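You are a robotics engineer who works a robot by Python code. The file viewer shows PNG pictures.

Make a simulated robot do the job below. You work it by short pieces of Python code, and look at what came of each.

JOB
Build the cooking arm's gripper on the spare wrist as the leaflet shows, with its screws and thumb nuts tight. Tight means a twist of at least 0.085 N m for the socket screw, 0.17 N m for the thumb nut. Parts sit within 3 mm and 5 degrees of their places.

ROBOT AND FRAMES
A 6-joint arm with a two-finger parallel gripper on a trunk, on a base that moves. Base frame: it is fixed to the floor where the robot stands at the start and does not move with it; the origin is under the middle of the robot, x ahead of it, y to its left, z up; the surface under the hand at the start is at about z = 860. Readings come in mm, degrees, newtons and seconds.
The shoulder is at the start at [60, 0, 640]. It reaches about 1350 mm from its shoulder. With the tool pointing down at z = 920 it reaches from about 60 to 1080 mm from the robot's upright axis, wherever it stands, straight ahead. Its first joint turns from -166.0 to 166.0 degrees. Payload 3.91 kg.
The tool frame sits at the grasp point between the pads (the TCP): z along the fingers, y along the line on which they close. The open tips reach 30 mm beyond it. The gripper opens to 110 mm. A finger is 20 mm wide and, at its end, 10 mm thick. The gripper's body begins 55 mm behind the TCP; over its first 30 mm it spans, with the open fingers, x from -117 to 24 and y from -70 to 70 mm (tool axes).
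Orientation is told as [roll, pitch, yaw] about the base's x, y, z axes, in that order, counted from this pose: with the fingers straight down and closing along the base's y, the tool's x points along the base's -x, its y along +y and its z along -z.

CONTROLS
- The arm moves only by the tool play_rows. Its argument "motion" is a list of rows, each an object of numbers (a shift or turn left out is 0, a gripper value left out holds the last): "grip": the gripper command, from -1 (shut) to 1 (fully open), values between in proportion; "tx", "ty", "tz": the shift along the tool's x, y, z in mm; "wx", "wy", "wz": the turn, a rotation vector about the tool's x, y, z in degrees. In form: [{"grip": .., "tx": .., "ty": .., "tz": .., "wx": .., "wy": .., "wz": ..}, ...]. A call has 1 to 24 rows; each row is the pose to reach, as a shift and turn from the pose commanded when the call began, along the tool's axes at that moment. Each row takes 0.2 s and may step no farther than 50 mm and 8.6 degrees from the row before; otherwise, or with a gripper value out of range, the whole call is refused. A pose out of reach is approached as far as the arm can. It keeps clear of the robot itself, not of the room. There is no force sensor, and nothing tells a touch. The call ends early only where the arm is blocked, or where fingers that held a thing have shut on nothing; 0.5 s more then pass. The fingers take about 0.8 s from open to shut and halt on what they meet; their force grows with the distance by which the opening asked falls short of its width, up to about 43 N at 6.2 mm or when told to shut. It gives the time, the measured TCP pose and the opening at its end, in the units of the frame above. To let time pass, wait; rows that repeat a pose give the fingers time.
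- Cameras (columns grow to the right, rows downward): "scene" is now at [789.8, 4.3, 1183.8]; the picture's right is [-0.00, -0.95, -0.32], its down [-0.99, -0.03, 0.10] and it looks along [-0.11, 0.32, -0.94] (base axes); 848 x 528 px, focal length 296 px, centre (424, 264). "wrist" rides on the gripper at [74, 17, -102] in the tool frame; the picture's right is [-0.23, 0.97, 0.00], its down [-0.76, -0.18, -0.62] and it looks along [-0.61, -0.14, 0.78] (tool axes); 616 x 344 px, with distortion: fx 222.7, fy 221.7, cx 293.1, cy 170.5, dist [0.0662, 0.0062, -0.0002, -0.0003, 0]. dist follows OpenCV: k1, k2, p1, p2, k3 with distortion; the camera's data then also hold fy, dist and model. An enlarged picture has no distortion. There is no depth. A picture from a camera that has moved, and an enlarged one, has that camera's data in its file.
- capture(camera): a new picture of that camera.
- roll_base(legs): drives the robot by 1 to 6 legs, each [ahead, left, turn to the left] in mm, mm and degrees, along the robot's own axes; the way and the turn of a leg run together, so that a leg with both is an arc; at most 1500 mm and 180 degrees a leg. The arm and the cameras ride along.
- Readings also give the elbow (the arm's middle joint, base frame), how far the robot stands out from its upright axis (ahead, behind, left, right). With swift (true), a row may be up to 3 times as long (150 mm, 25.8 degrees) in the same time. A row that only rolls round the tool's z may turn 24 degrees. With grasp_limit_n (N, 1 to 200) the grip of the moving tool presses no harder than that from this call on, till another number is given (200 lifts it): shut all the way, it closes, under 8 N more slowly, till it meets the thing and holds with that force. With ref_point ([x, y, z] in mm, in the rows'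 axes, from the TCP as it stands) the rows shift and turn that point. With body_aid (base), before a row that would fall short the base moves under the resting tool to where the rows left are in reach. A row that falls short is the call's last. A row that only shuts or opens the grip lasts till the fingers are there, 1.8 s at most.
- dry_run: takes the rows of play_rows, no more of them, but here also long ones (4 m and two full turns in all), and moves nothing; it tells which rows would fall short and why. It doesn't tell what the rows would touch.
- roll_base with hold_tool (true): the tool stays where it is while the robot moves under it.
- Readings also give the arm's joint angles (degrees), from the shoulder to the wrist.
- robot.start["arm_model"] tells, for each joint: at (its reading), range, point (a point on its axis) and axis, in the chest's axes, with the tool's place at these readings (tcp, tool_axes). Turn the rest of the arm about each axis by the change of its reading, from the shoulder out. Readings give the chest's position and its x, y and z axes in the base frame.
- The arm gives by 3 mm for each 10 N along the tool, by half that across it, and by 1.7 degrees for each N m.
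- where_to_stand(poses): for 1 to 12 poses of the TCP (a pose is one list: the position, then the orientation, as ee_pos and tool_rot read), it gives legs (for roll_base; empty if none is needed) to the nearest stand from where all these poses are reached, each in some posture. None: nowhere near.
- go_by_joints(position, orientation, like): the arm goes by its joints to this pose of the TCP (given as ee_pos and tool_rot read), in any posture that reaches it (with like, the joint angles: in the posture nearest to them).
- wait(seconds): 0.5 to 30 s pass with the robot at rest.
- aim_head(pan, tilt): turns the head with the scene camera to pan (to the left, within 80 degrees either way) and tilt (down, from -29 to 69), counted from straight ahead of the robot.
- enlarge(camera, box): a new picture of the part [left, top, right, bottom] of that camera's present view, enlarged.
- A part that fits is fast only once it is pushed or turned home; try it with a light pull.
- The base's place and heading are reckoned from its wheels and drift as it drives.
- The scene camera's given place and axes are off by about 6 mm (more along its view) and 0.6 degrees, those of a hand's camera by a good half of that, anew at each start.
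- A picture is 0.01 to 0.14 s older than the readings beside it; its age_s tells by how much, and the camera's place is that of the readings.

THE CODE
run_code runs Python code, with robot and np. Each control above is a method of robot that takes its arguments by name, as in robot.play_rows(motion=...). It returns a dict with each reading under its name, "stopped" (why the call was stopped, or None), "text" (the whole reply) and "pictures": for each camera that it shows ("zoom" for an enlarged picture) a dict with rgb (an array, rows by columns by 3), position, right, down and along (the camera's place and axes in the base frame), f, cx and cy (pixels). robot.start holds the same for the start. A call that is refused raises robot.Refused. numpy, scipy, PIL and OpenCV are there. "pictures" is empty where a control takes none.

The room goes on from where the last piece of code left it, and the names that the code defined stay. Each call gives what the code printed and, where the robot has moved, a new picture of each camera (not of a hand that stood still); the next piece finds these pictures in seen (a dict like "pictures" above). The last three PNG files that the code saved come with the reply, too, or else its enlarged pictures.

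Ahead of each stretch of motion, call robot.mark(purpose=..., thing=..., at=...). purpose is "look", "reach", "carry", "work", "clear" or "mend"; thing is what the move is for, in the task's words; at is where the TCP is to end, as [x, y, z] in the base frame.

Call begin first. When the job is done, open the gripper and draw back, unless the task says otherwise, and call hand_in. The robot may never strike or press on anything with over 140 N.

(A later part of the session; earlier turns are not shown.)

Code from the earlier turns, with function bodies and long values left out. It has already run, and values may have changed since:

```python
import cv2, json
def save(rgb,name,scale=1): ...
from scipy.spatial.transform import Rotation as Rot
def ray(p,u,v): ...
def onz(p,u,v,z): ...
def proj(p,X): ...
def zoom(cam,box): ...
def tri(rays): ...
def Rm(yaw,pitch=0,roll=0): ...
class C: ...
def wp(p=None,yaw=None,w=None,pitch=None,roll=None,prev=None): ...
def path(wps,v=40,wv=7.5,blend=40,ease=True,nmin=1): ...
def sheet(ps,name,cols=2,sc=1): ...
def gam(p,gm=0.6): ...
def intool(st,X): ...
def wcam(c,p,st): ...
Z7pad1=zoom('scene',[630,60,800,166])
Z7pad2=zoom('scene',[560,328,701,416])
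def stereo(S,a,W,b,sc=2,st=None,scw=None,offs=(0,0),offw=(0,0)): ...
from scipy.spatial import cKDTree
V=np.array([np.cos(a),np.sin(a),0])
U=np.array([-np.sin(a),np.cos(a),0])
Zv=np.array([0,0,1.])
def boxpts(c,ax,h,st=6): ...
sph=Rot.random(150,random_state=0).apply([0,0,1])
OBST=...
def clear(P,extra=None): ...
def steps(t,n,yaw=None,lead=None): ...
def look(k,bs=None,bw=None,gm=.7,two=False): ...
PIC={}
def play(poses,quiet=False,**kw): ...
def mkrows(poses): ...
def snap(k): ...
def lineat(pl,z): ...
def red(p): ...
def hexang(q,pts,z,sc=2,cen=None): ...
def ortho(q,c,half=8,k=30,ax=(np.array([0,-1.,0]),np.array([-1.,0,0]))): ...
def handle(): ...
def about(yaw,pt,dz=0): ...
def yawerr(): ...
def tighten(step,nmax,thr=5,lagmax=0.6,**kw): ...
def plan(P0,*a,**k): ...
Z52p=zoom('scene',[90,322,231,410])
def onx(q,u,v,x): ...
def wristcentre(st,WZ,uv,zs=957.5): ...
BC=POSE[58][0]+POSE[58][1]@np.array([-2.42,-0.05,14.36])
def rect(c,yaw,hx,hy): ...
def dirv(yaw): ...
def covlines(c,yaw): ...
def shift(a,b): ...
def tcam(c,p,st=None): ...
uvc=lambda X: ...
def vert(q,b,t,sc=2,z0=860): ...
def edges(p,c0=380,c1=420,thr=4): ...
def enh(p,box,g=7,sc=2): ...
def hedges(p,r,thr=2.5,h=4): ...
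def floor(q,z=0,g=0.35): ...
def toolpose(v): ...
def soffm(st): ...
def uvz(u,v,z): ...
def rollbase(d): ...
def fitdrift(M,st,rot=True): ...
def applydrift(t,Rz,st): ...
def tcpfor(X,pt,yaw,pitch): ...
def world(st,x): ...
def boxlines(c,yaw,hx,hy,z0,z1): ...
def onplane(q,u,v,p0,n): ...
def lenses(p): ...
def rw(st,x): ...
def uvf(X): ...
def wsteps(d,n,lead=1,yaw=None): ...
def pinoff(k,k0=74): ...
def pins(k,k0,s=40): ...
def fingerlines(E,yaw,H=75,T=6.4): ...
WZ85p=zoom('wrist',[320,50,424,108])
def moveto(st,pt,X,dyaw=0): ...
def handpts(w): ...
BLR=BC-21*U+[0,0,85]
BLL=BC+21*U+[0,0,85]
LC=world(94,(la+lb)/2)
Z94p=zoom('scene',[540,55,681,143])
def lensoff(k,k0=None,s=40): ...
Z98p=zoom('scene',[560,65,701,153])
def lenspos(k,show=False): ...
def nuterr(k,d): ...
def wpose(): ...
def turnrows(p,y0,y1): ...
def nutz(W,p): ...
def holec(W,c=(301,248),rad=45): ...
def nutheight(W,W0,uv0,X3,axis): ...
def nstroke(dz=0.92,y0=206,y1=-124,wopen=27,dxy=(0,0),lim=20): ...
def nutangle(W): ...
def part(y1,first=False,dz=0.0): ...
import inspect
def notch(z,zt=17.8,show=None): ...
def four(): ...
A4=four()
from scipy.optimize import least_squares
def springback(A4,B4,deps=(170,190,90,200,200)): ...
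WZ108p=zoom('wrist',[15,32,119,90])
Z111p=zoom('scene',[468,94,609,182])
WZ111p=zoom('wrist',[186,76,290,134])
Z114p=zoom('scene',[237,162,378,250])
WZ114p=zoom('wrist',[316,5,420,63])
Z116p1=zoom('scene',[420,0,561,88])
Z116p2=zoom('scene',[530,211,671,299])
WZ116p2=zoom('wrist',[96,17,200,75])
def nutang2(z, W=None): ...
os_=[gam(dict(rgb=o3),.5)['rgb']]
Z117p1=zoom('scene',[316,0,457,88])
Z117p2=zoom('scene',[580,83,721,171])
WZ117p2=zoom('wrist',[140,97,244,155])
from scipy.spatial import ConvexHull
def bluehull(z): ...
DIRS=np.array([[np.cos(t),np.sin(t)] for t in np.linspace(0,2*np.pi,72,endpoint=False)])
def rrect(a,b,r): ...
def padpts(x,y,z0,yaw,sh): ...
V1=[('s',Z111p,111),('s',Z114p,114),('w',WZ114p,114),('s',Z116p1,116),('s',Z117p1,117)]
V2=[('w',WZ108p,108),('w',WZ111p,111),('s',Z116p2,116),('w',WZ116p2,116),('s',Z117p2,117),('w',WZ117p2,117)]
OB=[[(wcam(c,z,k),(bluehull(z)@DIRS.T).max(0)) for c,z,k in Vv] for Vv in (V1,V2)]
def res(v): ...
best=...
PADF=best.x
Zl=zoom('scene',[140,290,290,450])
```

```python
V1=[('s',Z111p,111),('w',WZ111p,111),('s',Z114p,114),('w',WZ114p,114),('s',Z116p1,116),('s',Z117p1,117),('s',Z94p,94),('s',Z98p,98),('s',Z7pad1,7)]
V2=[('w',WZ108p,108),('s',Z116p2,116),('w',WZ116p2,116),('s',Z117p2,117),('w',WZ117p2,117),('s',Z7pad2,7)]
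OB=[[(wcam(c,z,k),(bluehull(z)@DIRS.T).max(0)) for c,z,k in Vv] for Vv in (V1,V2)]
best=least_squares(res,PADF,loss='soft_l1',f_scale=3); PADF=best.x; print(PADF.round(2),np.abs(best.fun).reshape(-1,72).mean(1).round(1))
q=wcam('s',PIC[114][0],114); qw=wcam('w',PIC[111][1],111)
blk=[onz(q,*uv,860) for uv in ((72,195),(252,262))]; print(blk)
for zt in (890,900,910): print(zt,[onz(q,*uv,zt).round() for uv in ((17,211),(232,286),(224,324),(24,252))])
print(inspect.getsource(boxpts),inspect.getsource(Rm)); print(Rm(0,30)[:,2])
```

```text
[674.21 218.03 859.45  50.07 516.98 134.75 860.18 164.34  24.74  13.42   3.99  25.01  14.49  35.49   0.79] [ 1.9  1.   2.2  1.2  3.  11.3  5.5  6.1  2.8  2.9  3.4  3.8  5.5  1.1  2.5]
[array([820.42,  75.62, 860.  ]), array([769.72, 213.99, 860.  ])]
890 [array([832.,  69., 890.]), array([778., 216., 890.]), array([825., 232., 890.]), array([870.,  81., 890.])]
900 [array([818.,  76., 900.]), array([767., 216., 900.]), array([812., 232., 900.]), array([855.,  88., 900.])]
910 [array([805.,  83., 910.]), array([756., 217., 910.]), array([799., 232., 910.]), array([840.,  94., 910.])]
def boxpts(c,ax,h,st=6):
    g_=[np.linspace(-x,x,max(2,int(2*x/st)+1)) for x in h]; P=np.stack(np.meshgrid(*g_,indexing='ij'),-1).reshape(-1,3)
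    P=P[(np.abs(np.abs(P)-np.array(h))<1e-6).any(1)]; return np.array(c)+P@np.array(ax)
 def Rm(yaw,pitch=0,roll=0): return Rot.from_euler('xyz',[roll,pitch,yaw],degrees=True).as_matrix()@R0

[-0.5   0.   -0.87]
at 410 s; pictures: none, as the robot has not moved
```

```python
OBST['block']=boxpts([815,152,879],np.array([V,U,Zv]),[25,76,20],6)
th=np.linspace(0,2*np.pi,48); OBST['col']=np.array([[BC[0]+47*np.cos(t),BC[1]+47*np.sin(t),z] for t in th for z in range(860,976,6)])
OBST['nuts']=np.vstack([LC+s_*57.85*U+[0,0,10]+sph*[12,12,8] for s_ in (1,-1)])
OBST.pop('pads',None)
PADT=[np.r_[PADF[0:2],PADF[2]+PADF[13]],np.r_[PADF[4:6],PADF[6]+PADF[13]]]; PADY=[PADF[3],PADF[7]]
for i in (0,1): OBST['pad%d'%(i+1)]=boxpts(PADT[i]-[0,0,17.7],Rot.from_euler('z',PADY[i],degrees=True).as_matrix().T,[12.5,7.2,17.7],4)
TR={n:cKDTree(o) for n,o in OBST.items()}
def cl1(p,yaw,pitch,w,skip=()):
    H=p+handpts(w)@Rm(yaw,pitch).T; o={n:round(float(T.query(H)[0].min())) for n,T in TR.items() if n not in skip}; o['table']=round(H[:,2].min()-860)
    return {n:v for n,v in o.items() if v<40}
gp=np.array([-0.8,0,18.])
for yaw in (50.07,-129.93,-39.93,140.07):
    for pt in (-45,-35,-25,-15,0,15,25,35,45):
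        print('pad1',yaw,pt,cl1(tcpfor(PADT[0]-[0,0,11],gp,yaw,pt),yaw,pt,34 if yaw in (50.07,-129.93) else 44,('pad1',)))
for yaw in (-15.66,164.34): print('pad2',yaw,cl1(tcpfor(PADT[1]-[0,0,11],gp,yaw,0),yaw,0,34,('pad2',)))
```

```text
pad1 50.07 -45 {'asm': 11, 'col': 36, 'pad2': 11, 'table': 8}
pad1 50.07 -35 {'asm': 3, 'col': 29, 'pad2': 30, 'table': 8}
pad1 50.07 -25 {'asm': 1, 'col': 24, 'nuts': 20, 'table': 9}
pad1 50.07 -15 {'leaflet': 20, 'asm': 1, 'col': 20, 'nuts': 5, 'table': 10}
pad1 50.07 0 {'leaflet': 1, 'asm': 1, 'col': 20, 'nuts': 5, 'table': 12}
pad1 50.07 15 {'leaflet': 0, 'asm': 1, 'col': 20, 'nuts': 13, 'table': 10}
pad1 50.07 25 {'leaflet': 2, 'asm': 2, 'block': 39, 'col': 20, 'nuts': 29, 'table': 9}
pad1 50.07 35 {'leaflet': 2, 'asm': 10, 'block': 28, 'col': 20, 'nuts': 30, 'table': 9}
pad1 50.07 45 {'leaflet': 1, 'asm': 21, 'block': 17, 'col': 21, 'table': -2}
pad1 -129.93 -45 {'leaflet': 1, 'asm': 24, 'block': 16, 'col': 21, 'table': 8}
pad1 -129.93 -35 {'leaflet': 1, 'asm': 11, 'block': 27, 'col': 20, 'table': 8}
pad1 -129.93 -25 {'leaflet': 1, 'asm': 3, 'block': 38, 'col': 20, 'nuts': 37, 'table': 9}
pad1 -129.93 -15 {'leaflet': 2, 'asm': 2, 'col': 20, 'nuts': 14, 'table': 10}
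pad1 -129.93 0 {'leaflet': 7, 'asm': 2, 'col': 20, 'nuts': 5, 'table': 12}
pad1 -129.93 15 {'asm': 1, 'col': 20, 'nuts': 5, 'table': 10}
pad1 -129.93 25 {'asm': 2, 'col': 23, 'nuts': 18, 'table': 9}
pad1 -129.93 35 {'asm': 1, 'col': 28, 'table': 9}
pad1 -129.93 45 {'asm': 10, 'col': 35, 'pad2': 30, 'table': -2}
pad1 -39.93 -45 {'leaflet': 26, 'asm': 1, 'bladeR': 1, 'bladeL': 2, 'col': 1, 'nuts': 2, 'table': 8}
pad1 -39.93 -35 {'leaflet': 25, 'asm': 1, 'bladeR': 1, 'bladeL': 1, 'col': 2, 'nuts': 2, 'table': 8}
pad1 -39.93 -25 {'leaflet': 22, 'asm': 1, 'bladeR': 1, 'bladeL': 13, 'col': 1, 'nuts': 2, 'table': 9}
pad1 -39.93 -15 {'leaflet': 21, 'asm': 1, 'bladeR': 5, 'bladeL': 25, 'col': 2, 'nuts': 1, 'table': 10}
pad1 -39.93 0 {'leaflet': 21, 'asm': 1, 'bladeR': 6, 'col': 9, 'nuts': 3, 'table': 12}
pad1 -39.93 15 {'leaflet': 22, 'key': 8, 'asm': 2, 'bladeR': 39, 'block': 30, 'nuts': 12, 'table': 10}
pad1 -39.93 25 {'leaflet': 24, 'key': 0, 'asm': 15, 'block': 12, 'nuts': 33, 'table': 9}
pad1 -39.93 35 {'leaflet': 29, 'key': 1, 'asm': 39, 'block': 1, 'table': 9}
pad1 -39.93 45 {'leaflet': 30, 'key': 4, 'block': 1, 'table': -2}
pad1 140.07 -45 {'leaflet': 30, 'key': 1, 'asm': 32, 'block': 1, 'table': 8}
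pad1 140.07 -35 {'leaflet': 29, 'key': 5, 'asm': 10, 'block': 22, 'nuts': 35, 'table': 8}
pad1 140.07 -25 {'leaflet': 25, 'key': 7, 'asm': 1, 'col': 36, 'nuts': 20, 'table': 9}
pad1 140.07 -15 {'leaflet': 22, 'key': 21, 'asm': 1, 'bladeR': 24, 'col': 14, 'nuts': 1, 'table': 10}
pad1 140.07 0 {'leaflet': 21, 'asm': 0, 'bladeR': 1, 'bladeL': 23, 'col': 0, 'nuts': 1, 'table': 12}
pad1 140.07 15 {'leaflet': 21, 'asm': 1, 'bladeR': 5, 'bladeL': 2, 'col': 1, 'nuts': 1, 'table': 10}
pad1 140.07 25 {'leaflet': 22, 'asm': 0, 'bladeR': 1, 'bladeL': 14, 'col': 1, 'nuts': 2, 'table': 9}
pad1 140.07 35 {'leaflet': 25, 'asm': 1, 'bladeR': 1, 'bladeL': 1, 'col': 1, 'nuts': 5, 'table': 9}
pad1 140.07 45 {'leaflet': 27, 'asm': 1, 'bladeR': 1, 'bladeL': 1, 'col': 0, 'nuts': 2, 'table': -2}
pad2 -15.66 {'table': 13}
pad2 164.34 {'table': 13}
at 410 s; pictures: none, as the robot has not moved
```

```python
qw=tcam('w',PIC[109][1]); print([onz(qw,*uv,-55).round(1) for uv in ((104,233),(466,179))])
for xx in (20,24,28): print(xx,[onplane(qw,*uv,np.array([xx,0,0.]),np.array([1.,0,0])).round(1) for uv in ((60,297),(521,240),(15,340),(575,340))])
for pt in (-40,-45,-50,-55):
  for g_ in (11,9):
    p=tcpfor(PADT[0]-[0,0,g_],gp,50.07,pt); Hh=handpts(34); H=p+Hh@Rm(50.07,pt).T; d,i=TR['asm'].query(H); k=d.argmin()
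    print(pt,g_,cl1(p,50.07,pt,34,('pad1','pad2')),Hh[k].round(),uvf(OBST['asm'][i[k]]-BC).round(),'wristcam low',round((p+Rm(50.07,pt)@[81,19,-111])[2]-33-860))
print(BLR,BLL)
save(gam(PIC[114][0],.7)['rgb'],'a.png',2)
```

```text
[array([ 22.5, -57.2, -55. ]), array([ 20.5,  56.6, -55. ])]
20 [array([ 20. , -57.4, -73.5]), array([ 20. ,  56.1, -73.8]), array([ 20., -60., -82.]), array([ 20. ,  50.8, -89.9])]
24 [array([ 24. , -51.5, -75.8]), array([ 24. ,  53.3, -76.1]), array([ 24. , -53.8, -83.7]), array([ 24. ,  48.4, -91. ])]
28 [array([ 28. , -45.6, -78.1]), array([ 28. ,  50.5, -78.4]), array([ 28. , -47.7, -85.3]), array([ 28.,  46., -92.])]
-40 11 {'asm': 6, 'col': 33, 'table': 8} [-30.  75. -71.] [-80. -10. -34.] wristcam low 37
-40 9 {'asm': 6, 'col': 33, 'table': 10} [-30.  75. -71.] [-80. -10. -34.] wristcam low 39
-45 11 {'asm': 11, 'col': 36, 'table': 8} [-30.  75. -71.] [-80. -16. -34.] wristcam low 24
-45 9 {'asm': 10, 'col': 36, 'table': 10} [-30.  75. -71.] [-80. -16. -34.] wristcam low 26
-50 11 {'asm': 16, 'table': 8} [-30.  75. -80.] [-80. -29. -34.] wristcam low 11
-50 9 {'asm': 15, 'table': 10} [-30.  75. -71.] [-80. -23. -34.] wristcam low 13
-55 11 {'asm': 22, 'table': -2} [-30.  75. -71.] [-80. -29. -34.] wristcam low -2
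-55 9 {'asm': 21, 'table': 0} [-30.  75. -71.] [-80. -29. -34.] wristcam low 0
[ 584.58  303.41 1093.49] [ 570.56  343.   1093.49]
at 410 s; pictures: a.png
```

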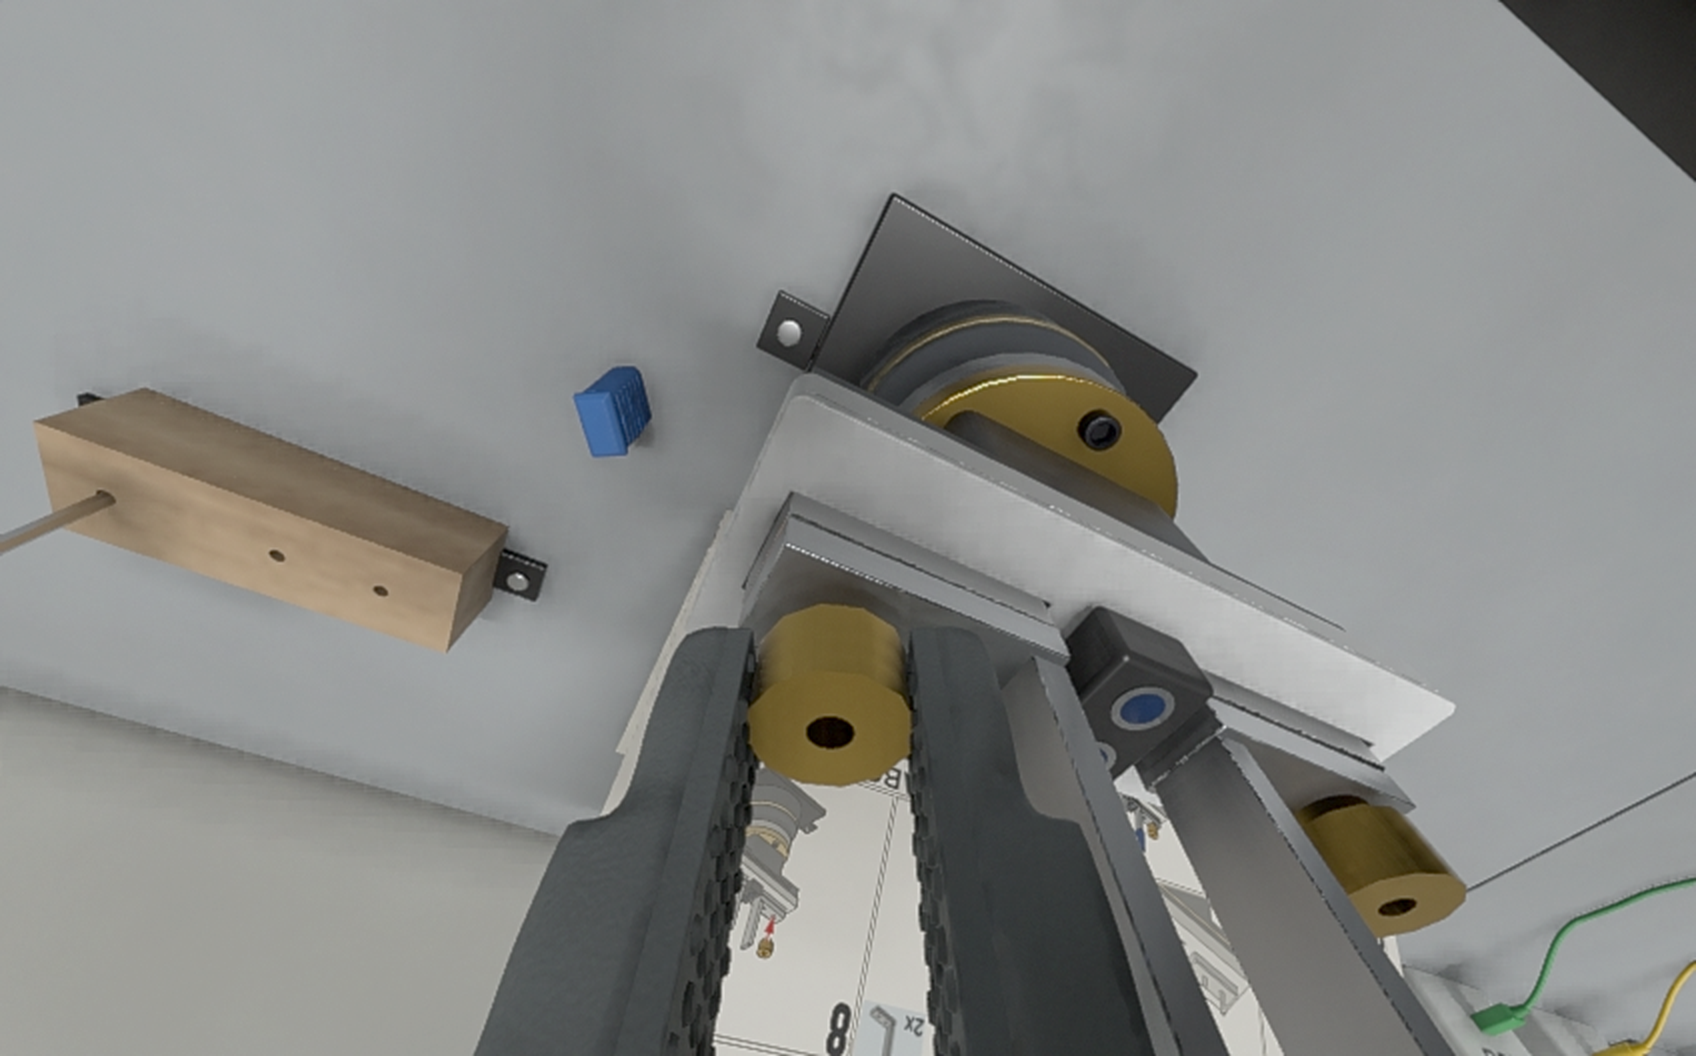

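```python
gT=np.array([-0.8,0,8.]); y2=PADY[1]-180-0.4
tg=tcpfor(PADT[1],gT,y2,0)-np.array([-3.5,1.5,1.5]); hov=tg+[0,0,30]
P0=np.array([wp(w=27)])
P=plan(P0,[dict(p=C.p+[0,0,36]-2*U),dict(p=[575,160,1085],yaw=-30,w=32),dict(p=hov+[0,0,60],yaw=y2,w=34),dict(p=hov)],v=46,wv=8.2,blend=40)
print(P.round(1)); m=clear(P[2:]+np.r_[-4,1.5,2,0,0,0,0])
for q in P[1:]: print(cl1(q[:3]+[-4,1.5,2],q[3],q[4],q[6]))
```

```text
[[ 600.4  266.8 1059.4  -46.     0.     0.    27. ]
 [ 600.7  265.9 1075.8  -46.     0.     0.    27. ]
 [ 595.4  242.4 1092.1  -42.6    0.     0.    28.1]
 [ 585.6  202.6 1089.2  -36.5    0.     0.    30. ]
 [ 572.   166.6 1077.   -30.1    0.     0.    31.8]
 [ 552.1  149.  1046.5  -24.2    0.     0.    32.8]
 [ 532.2  139.5 1011.9  -19.2    0.     0.    33.5]
 [ 520.4  133.8  973.2  -16.2    0.     0.    34. ]
 [ 519.7  133.5  945.9  -16.1    0.     0.    34. ]
 [ 519.7  133.5  932.2  -16.1    0.     0.    34. ]]
rows 8 clearance {'asm': (7, 0), 'bladeR': (25, 0), 'bladeL': (52, 0), 'col': (67, 0), 'nuts': (1, 0), 'pad2': (13, 7)}
{'asm': 16, 'bladeR': 17, 'nuts': 7}
{'asm': 30, 'bladeR': 33, 'nuts': 19}
{'nuts': 35}
{}
{}
{}
{}
{'pad2': 24}
{'pad2': 13}
at 410 s; pictures: none, as the robot has not moved
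```

```python
P=plan(P0,[dict(p=C.p+[0,0,56]-2*U),dict(p=[572,160,1092],yaw=-30,w=32),dict(p=hov+[0,0,60],yaw=y2,w=34),dict(p=hov)],v=46,wv=8.2,blend=30)
print(P[:4].round(1)); assert clear(P[1:]+np.r_[-4,1.5,2,0,0,0,0])>=1
robot.mark(purpose='clear',thing='right thumb nut',at=[float(C.p[0]),float(C.p[1]),1110.])
play(P[:1],quiet=True)
robot.mark(purpose='reach',thing='first blue pad',at=[float(x) for x in tg])
play(P[1:]); BP=[274,235,574,422]; BPW=[220,85,370,169]; Z,WZ=look(118,BP,BPW,two=True)
```

```text
[[ 600.4  266.8 1059.4  -46.     0.     0.    27. ]
 [ 600.6  266.2 1077.3  -46.     0.     0.    27. ]
 [ 598.1  254.5 1108.7  -44.4    0.     0.    27.5]
 [ 586.4  212.1 1103.6  -37.9    0.     0.    29.5]]
rows 9 clearance {'asm': (2, 0), 'bladeR': (17, 0), 'bladeL': (47, 0), 'col': (62, 0), 'nuts': (1, 0), 'pad2': (13, 8)}
t 413.2 cmd [519.71 133.47 932.17] [  0.     0.   -16.06] | meas [521.5, 137.0, 936.2] [0.1, 0.1, -16.2] d [1.79 3.53 4.03] grip 33.5 j7 37.9 stopped None
st 118 pose [518.55 134.66 935.83] pose-cmd [-1.16  1.19  3.66] rot-cmd [ 0.14 -0.09  0.21] joints [-21.5, -11.7, 0.0, 115.8, 0.1, 75.7, 37.9]
at 413 s; pictures: scene, wrist, a.png, b.png
```

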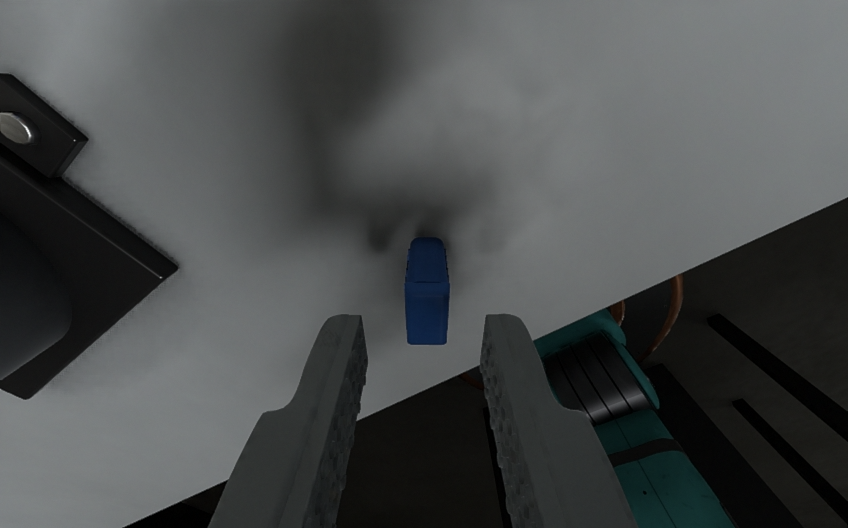

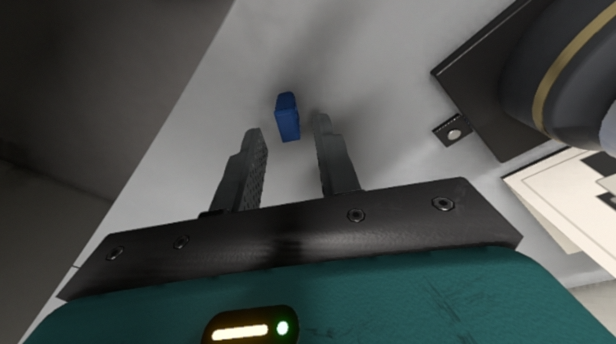

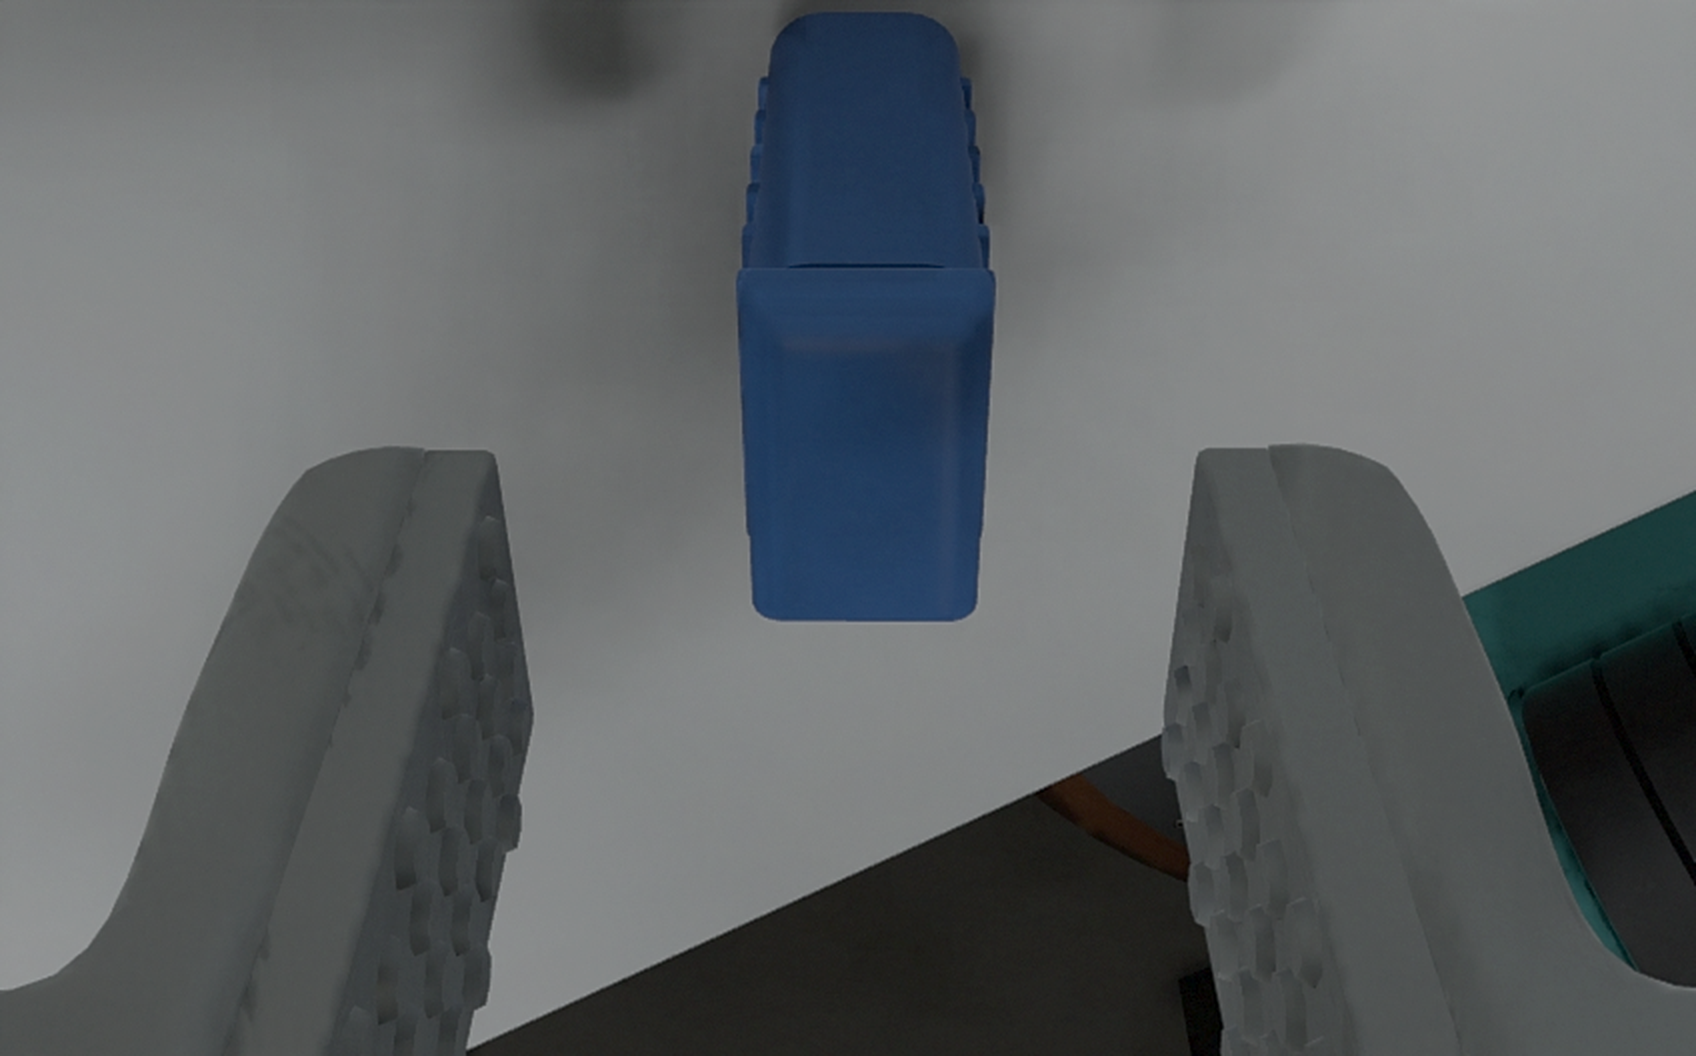

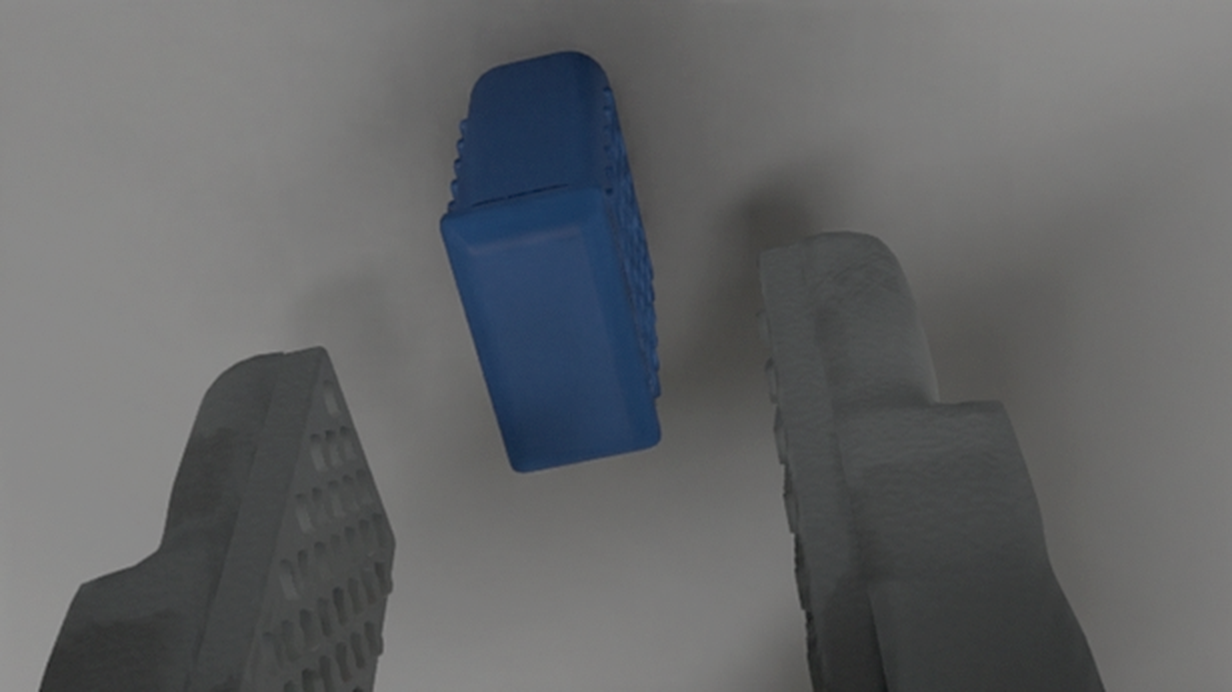

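```python
def bluehull(z):
    a=cv2.GaussianBlur(z['rgb'].astype(np.float32),(0,0),.6); R_,B_=a[...,0],a[...,2]; m=((B_+2)/(R_+2)>1.45)&(B_>12)&(B_>1.15*a[...,1])
    n_,lab,stt,cen=cv2.connectedComponentsWithStats(cv2.morphologyEx(m.astype(np.uint8),cv2.MORPH_CLOSE,np.ones((7,7),np.uint8))); i=1+stt[1:,4].argmax(); yy,xx=np.nonzero(lab==i); P_=np.c_[xx,yy]+.5; return P_[ConvexHull(P_).vertices]
def padpts(x,y,z0,yaw,sh):
    a,b,r,A,B,h,hc=sh; L_=[np.c_[rrect(a,b,r),np.zeros(20)],np.c_[rrect(a-6,B,.3),np.full(20,5.5)],np.c_[rrect(A,B,1.5),np.full(20,h-4)],np.c_[rrect(A,B,1.5),np.full(20,h-hc)],np.c_[rrect(A-.6*hc,B-.6*hc,1),np.full(20,h-.3*hc)],np.c_[rrect(A-2*hc,B-2*hc,.5),np.full(20,h)]]
    return np.vstack(L_)@Rot.from_euler('z',yaw,degrees=True).as_matrix().T+[x,y,z0]
ob=[(wcam(c,z,118),(bluehull(z)@DIRS.T).max(0)) for c,z in (('s',Z),('w',WZ))]
OB=[[(wcam(c,z,k),(bluehull(z)@DIRS.T).max(0)) for c,z,k in Vv] for Vv in (V1,V2)]
PJ=np.eye(72)-DIRS@np.linalg.pinv(DIRS)
def res2(v):
    r_=[(proj(q,padpts(*v[:4],v[4:]))@DIRS.T).max(0)-s_ for q,s_ in ob]
    r_+=[.4*PJ@((proj(q,padpts(*PADF[4*i:4*i+4],v[4:]))@DIRS.T).max(0)-s_) for i in (0,1) for q,s_ in OB[i]]
    return np.concatenate(r_)
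s=least_squares(res2,np.r_[PADF[4:14],1.5],loss='soft_l1'); print(s.x.round(2),np.abs(s.fun).reshape(-1,72).mean(1).round(1)); PSH=s.x[4:]
T=np.r_[s.x[:2],s.x[2]+PSH[5]]; print(intool(118,T),s.x[3]-180-(C.e[0]+.21))
```

```text
[517.52 133.88 860.85 163.89  24.78  14.11   4.13  25.3   14.31  35.88   1.81] [0.7 0.8 0.3 0.1 0.1 0.2 0.4 0.3 0.4 0.4 0.2 0.1 0.2 0.3 0.2 0.2 0.3]
[ 0.81 -1.13 39.1 ] -0.25498338996669645
at 413 s; pictures: none, as the robot has not moved
```

```python
d=intool(118,T)-gT
P=steps([d[0]*.7,d[1]*.8,d[2]-1],4,lead=2,yaw=C.e[0]-.3); P.append(wp(prev=P[-1],w=0)); play(P,grasp_limit_n=200)
assert 10<C.last['grip_width']<16
bias=np.array([-4.5,1.5,2.]); hov=tcpfor(BLL+[0,0,14+35.9],gT,19.1,0)-bias
padx=boxpts(gT+[0,0,18],np.eye(3),[12.5,7,18],4)
P=path([dict(p=C.p+[0,0,90]),dict(p=[522,190,1150],yaw=6),dict(p=hov+[0,0,26]-10*U-4*V,yaw=19.1),dict(p=hov)],v=46,wv=8.2,blend=50)
pad2o=OBST.pop('pad2'); TR.pop('pad2')
assert clear(P+np.r_[bias,0,0,0,14],padx)>=10
robot.mark(purpose='carry',thing='first blue pad',at=[float(hov[0]),float(hov[1]),1104.])
play(P); BP=[274,235,574,422]; Z,WZ=look(119,[254,240,594,452],BPW,two=True); L=lenspos(119); print(L)
```

```text
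t 415.0 cmd [518.37 132.91 902.07] [  0.     0.   -16.36] | meas [517.6, 135.5, 905.1] [0.0, 0.2, -16.2] d [-0.77  2.59  3.03] grip 13.0 j7 37.8 stopped None
rows 11 clearance {'asm': (42, 0), 'bladeR': (33, 8), 'bladeL': (14, 10), 'col': (77, 0), 'nuts': (62, 2), 'pad1': (117, 0)}
t 417.7 cmd [ 574.3   341.24 1149.39] [ 0.   0.  19.1] | meas [575.3, 343.8, 1153.0] [0.2, -0.3, 19.2] d [1.   2.56 3.61] grip 13.0 j7 18.8 stopped None
st 119 pose [ 570.41  342.58 1152.44] pose-cmd [-3.9   1.34  3.05] rot-cmd [ 0.21 -0.29  0.45] joints [-37.9, 3.4, 0.0, 77.6, -0.1, 98.5, 18.8]
lens match 0.91 0.85 err 0.21
[ 578.3   322.77 1027.96]
at 418 s; pictures: scene, wrist, a.png, b.png
```

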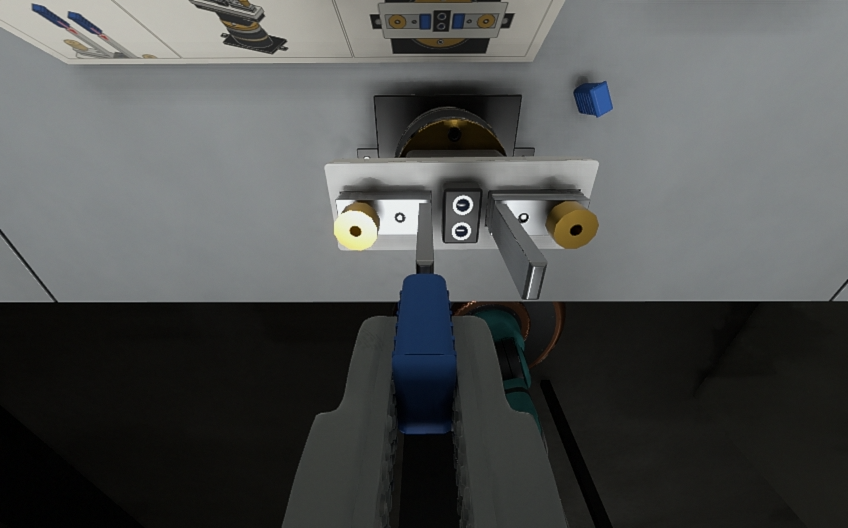

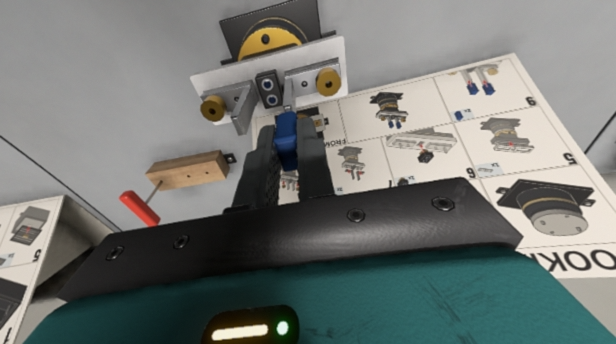

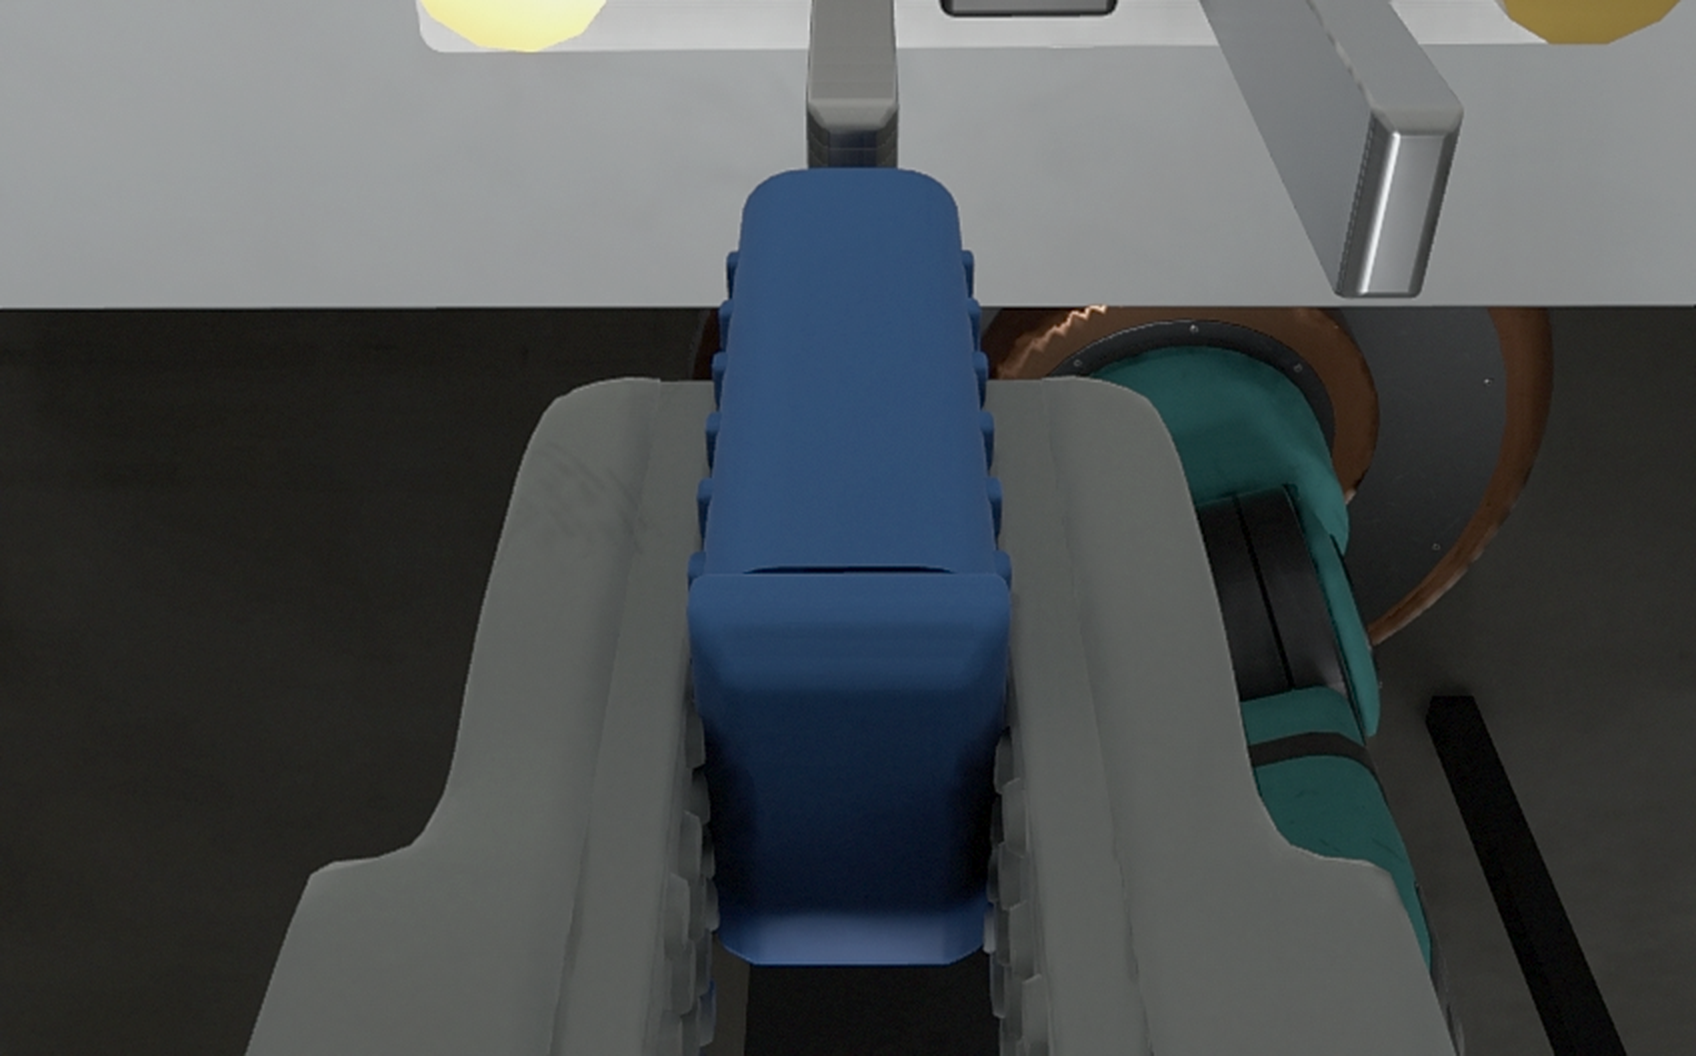

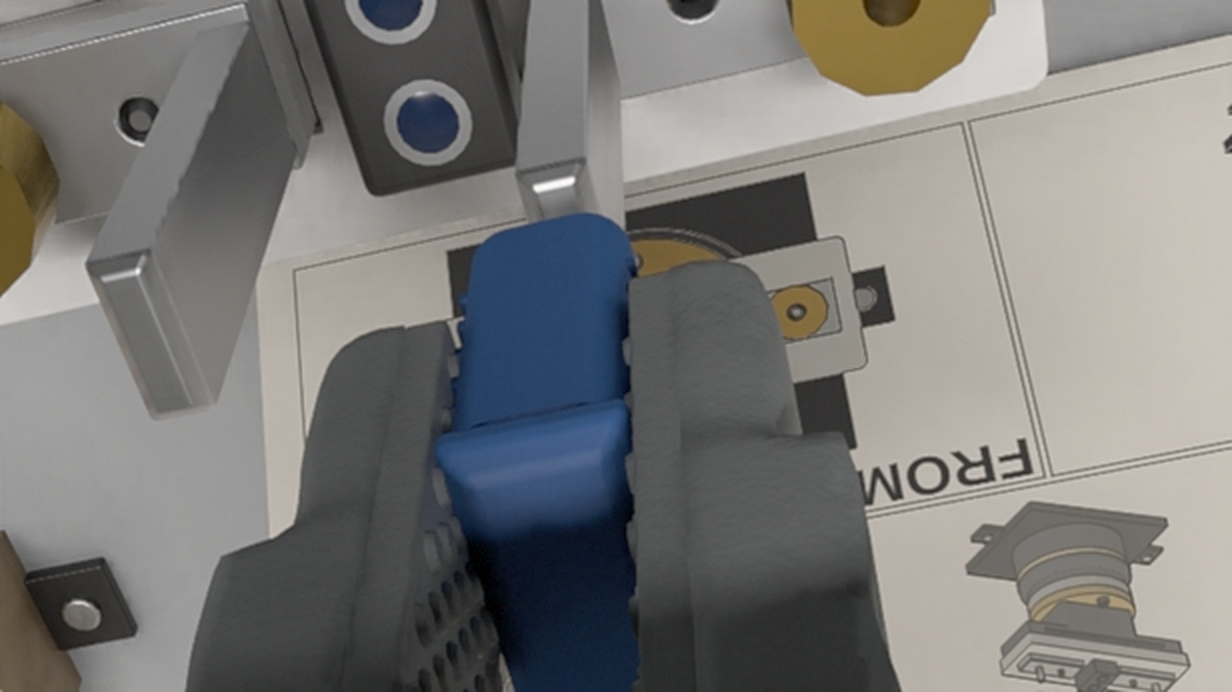

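```python
def mid2(k,Z,a,WZ,b,sep,sc=2):
    o1,d1=ray(wcam('s',Z,k),a[0]/sc,a[1]/sc); o2,d2=ray(wcam('w',WZ,k),b[0]/sc,b[1]/sc); X,e=tri([(o1-sep/2*V,d1),(o2+sep/2*V,d2)]); print('   err',round(2*e[0],2),end=' '); return X
Bs=mid2(119,Z,(852.5,99),WZ,(551,165.5),18); print('blade shoulder',uvf(Bs-L))
Br=mid2(119,Z,(1415,97),WZ,(121,255),18); print('right blade shoulder',uvf(Br-L))
Pb=mid2(119,Z,(851,168.5),WZ,(544.5,221.3),24.8); print('pad bottom',uvf(Pb-L),intool(119,Pb))
Pc=mid2(119,Z,(850,574),WZ,(531,417.5),25.0); print('cap',uvf(Pc-L),intool(119,Pc))
print('offset',uvf(Bs-Pb))
Z2=zoom('scene',[320,150,620,337]); W2=zoom('wrist',[190,40,360,135]); Z119,W119=Z2,W2
save(gam(Z2,.7)['rgb'],'a.png',2); save(gam(W2,.7)['rgb'],'b.png',2)
```

```text
err 0.34 blade shoulder [21.29  0.47 64.1 ]
   err 0.12 right blade shoulder [-20.83   0.09  63.36]
   err 0.55 pad bottom [21.46  1.76 81.08] [-2.33  0.08 43.42]
   err 0.32 cap [ 21.32   1.72 114.06] [-2.49  0.   10.43]
offset [ -0.16  -1.28 -16.98]
at 418 s; pictures: a.png, b.png
```

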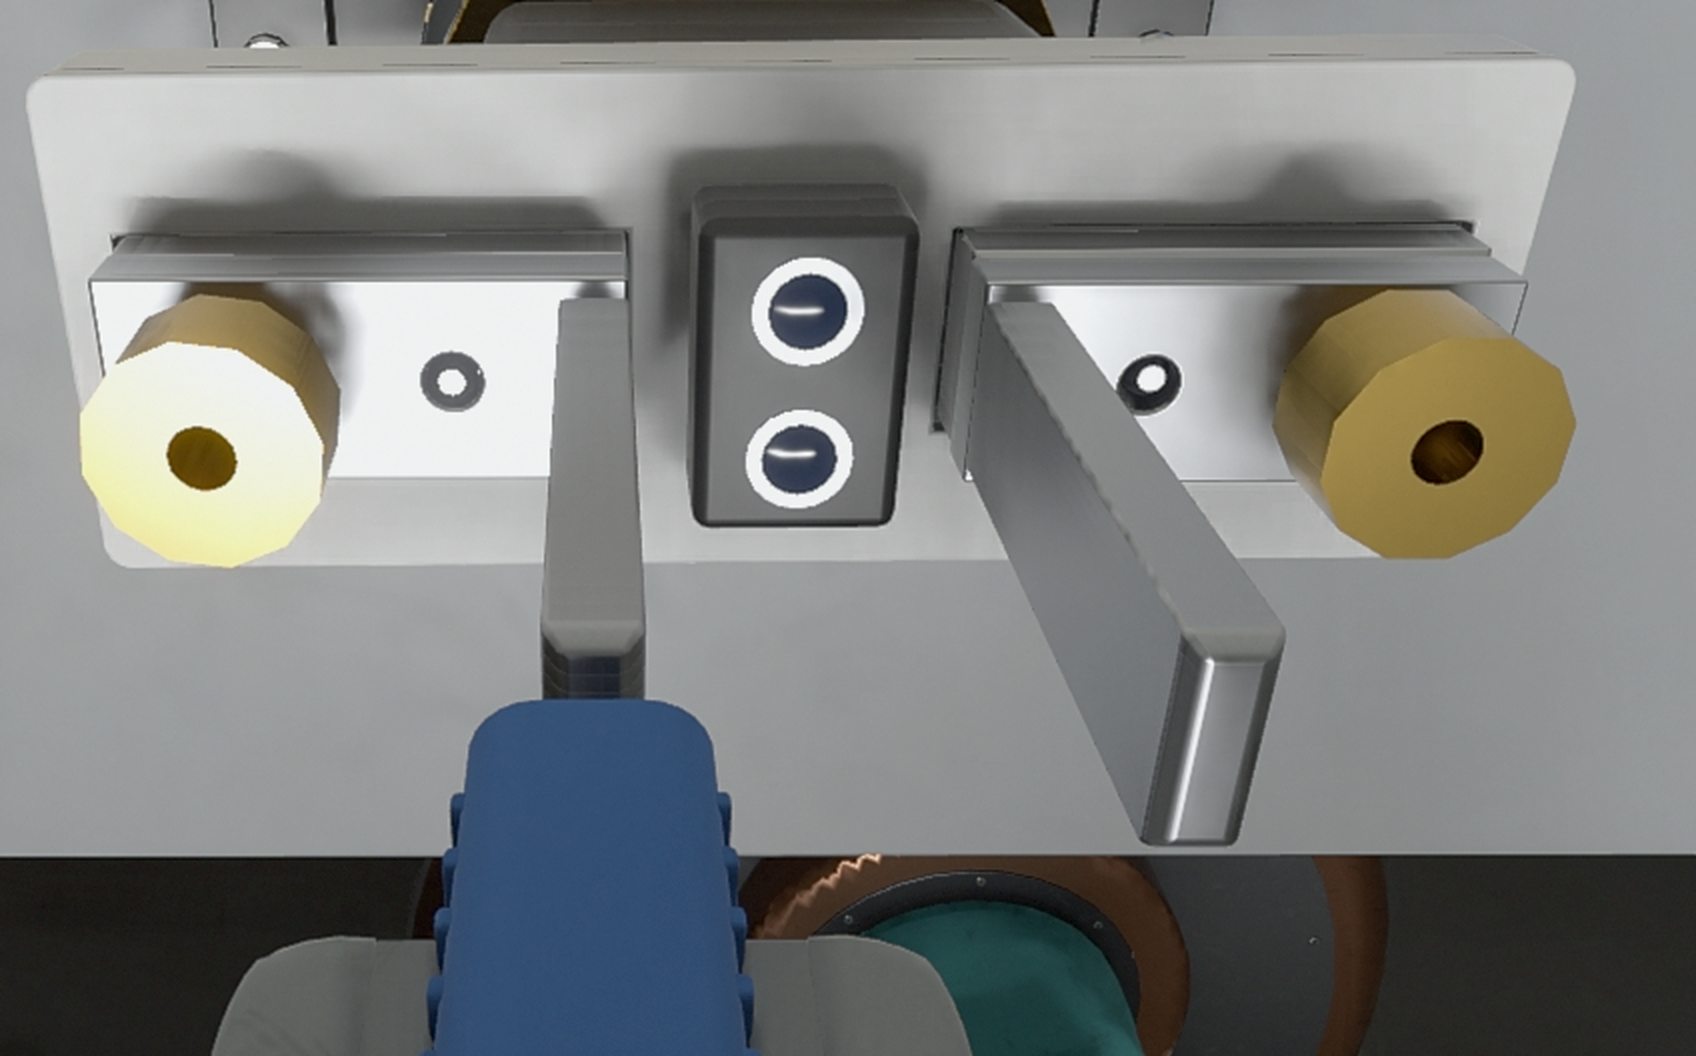

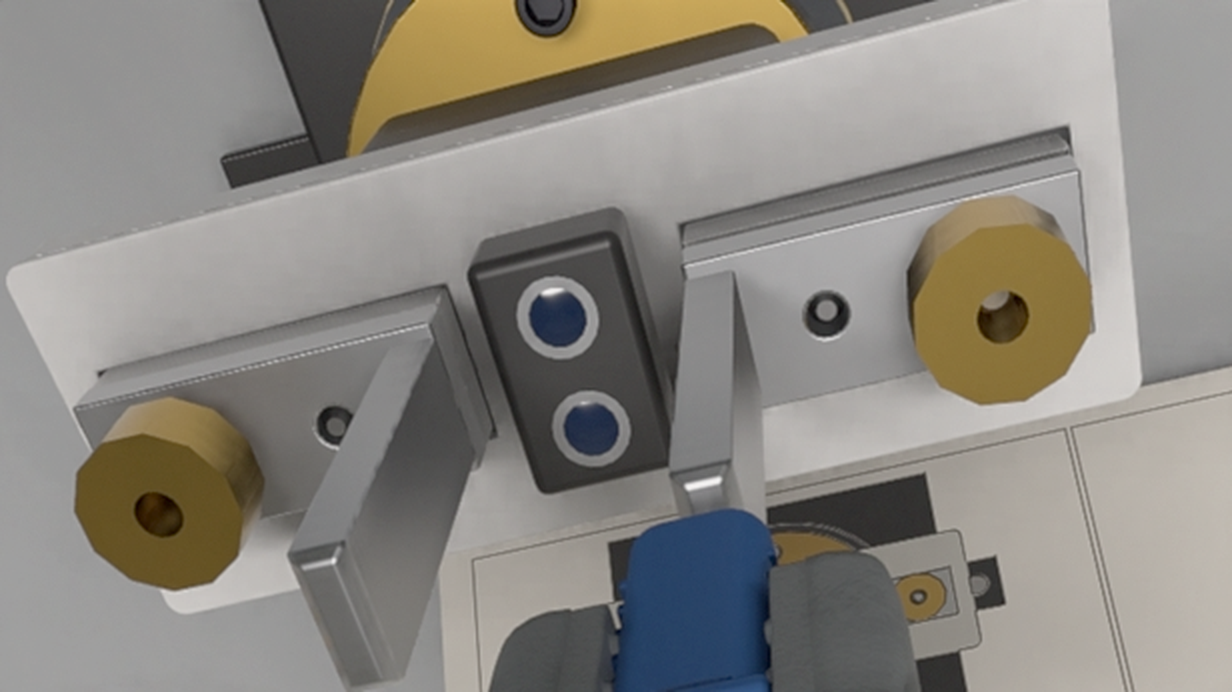

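```python
for n,a_,b_ in (('nutL',(201.5,458),(1003,316.5)),('nutR',(1447,452),(158.5,515)),('holeL',(452.5,381.5),(827,314)),('holeR',(1149,384),(336,427))):
    x=stereo(Z119,a_,W119,b_,sc=2,st=119); print(n,uvf(world(119,x)-L),x[3].round(2))
dBL=Bs-L; dBR=Br-L; cP=intool(119,Pb)
def paderr(k,d):
    look(k,[284,200,564,374],[200,60,380,161]); e=uvf(lenspos(k)+d-world(k,cP)); print('  e',e); return e
play(wsteps([-0.1,-1.1,-13],3,lead=2)); e=paderr(120,dBL)
```

```text
nutL [57.86 -0.21 16.43] 0.27
nutR [-57.82   0.1   16.61] 0.08
holeL [35.8   0.2  -1.52] 0.36
holeR [-35.48  -0.24  -1.28] 0.04
t 419.0 cmd [ 573.3   340.78 1136.39] [ 0.   0.  19.1] | meas [573.4, 342.9, 1139.7] [0.2, -0.2, 19.3] d [0.1  2.12 3.31] grip 13.0 j7 18.8 stopped None
st 120 pose [ 569.5   341.8  1138.87] pose-cmd [-3.8   1.03  2.48] rot-cmd [ 0.21 -0.24  0.46] joints [-37.8, 3.0, 0.0, 79.6, 0.0, 97.0, 18.8]
a.png cell 900 600
lens match 0.91 0.86 err 0.14
  e [ 0.77 -0.46 -3.04]
at 419 s; pictures: scene, wrist, a.png
```

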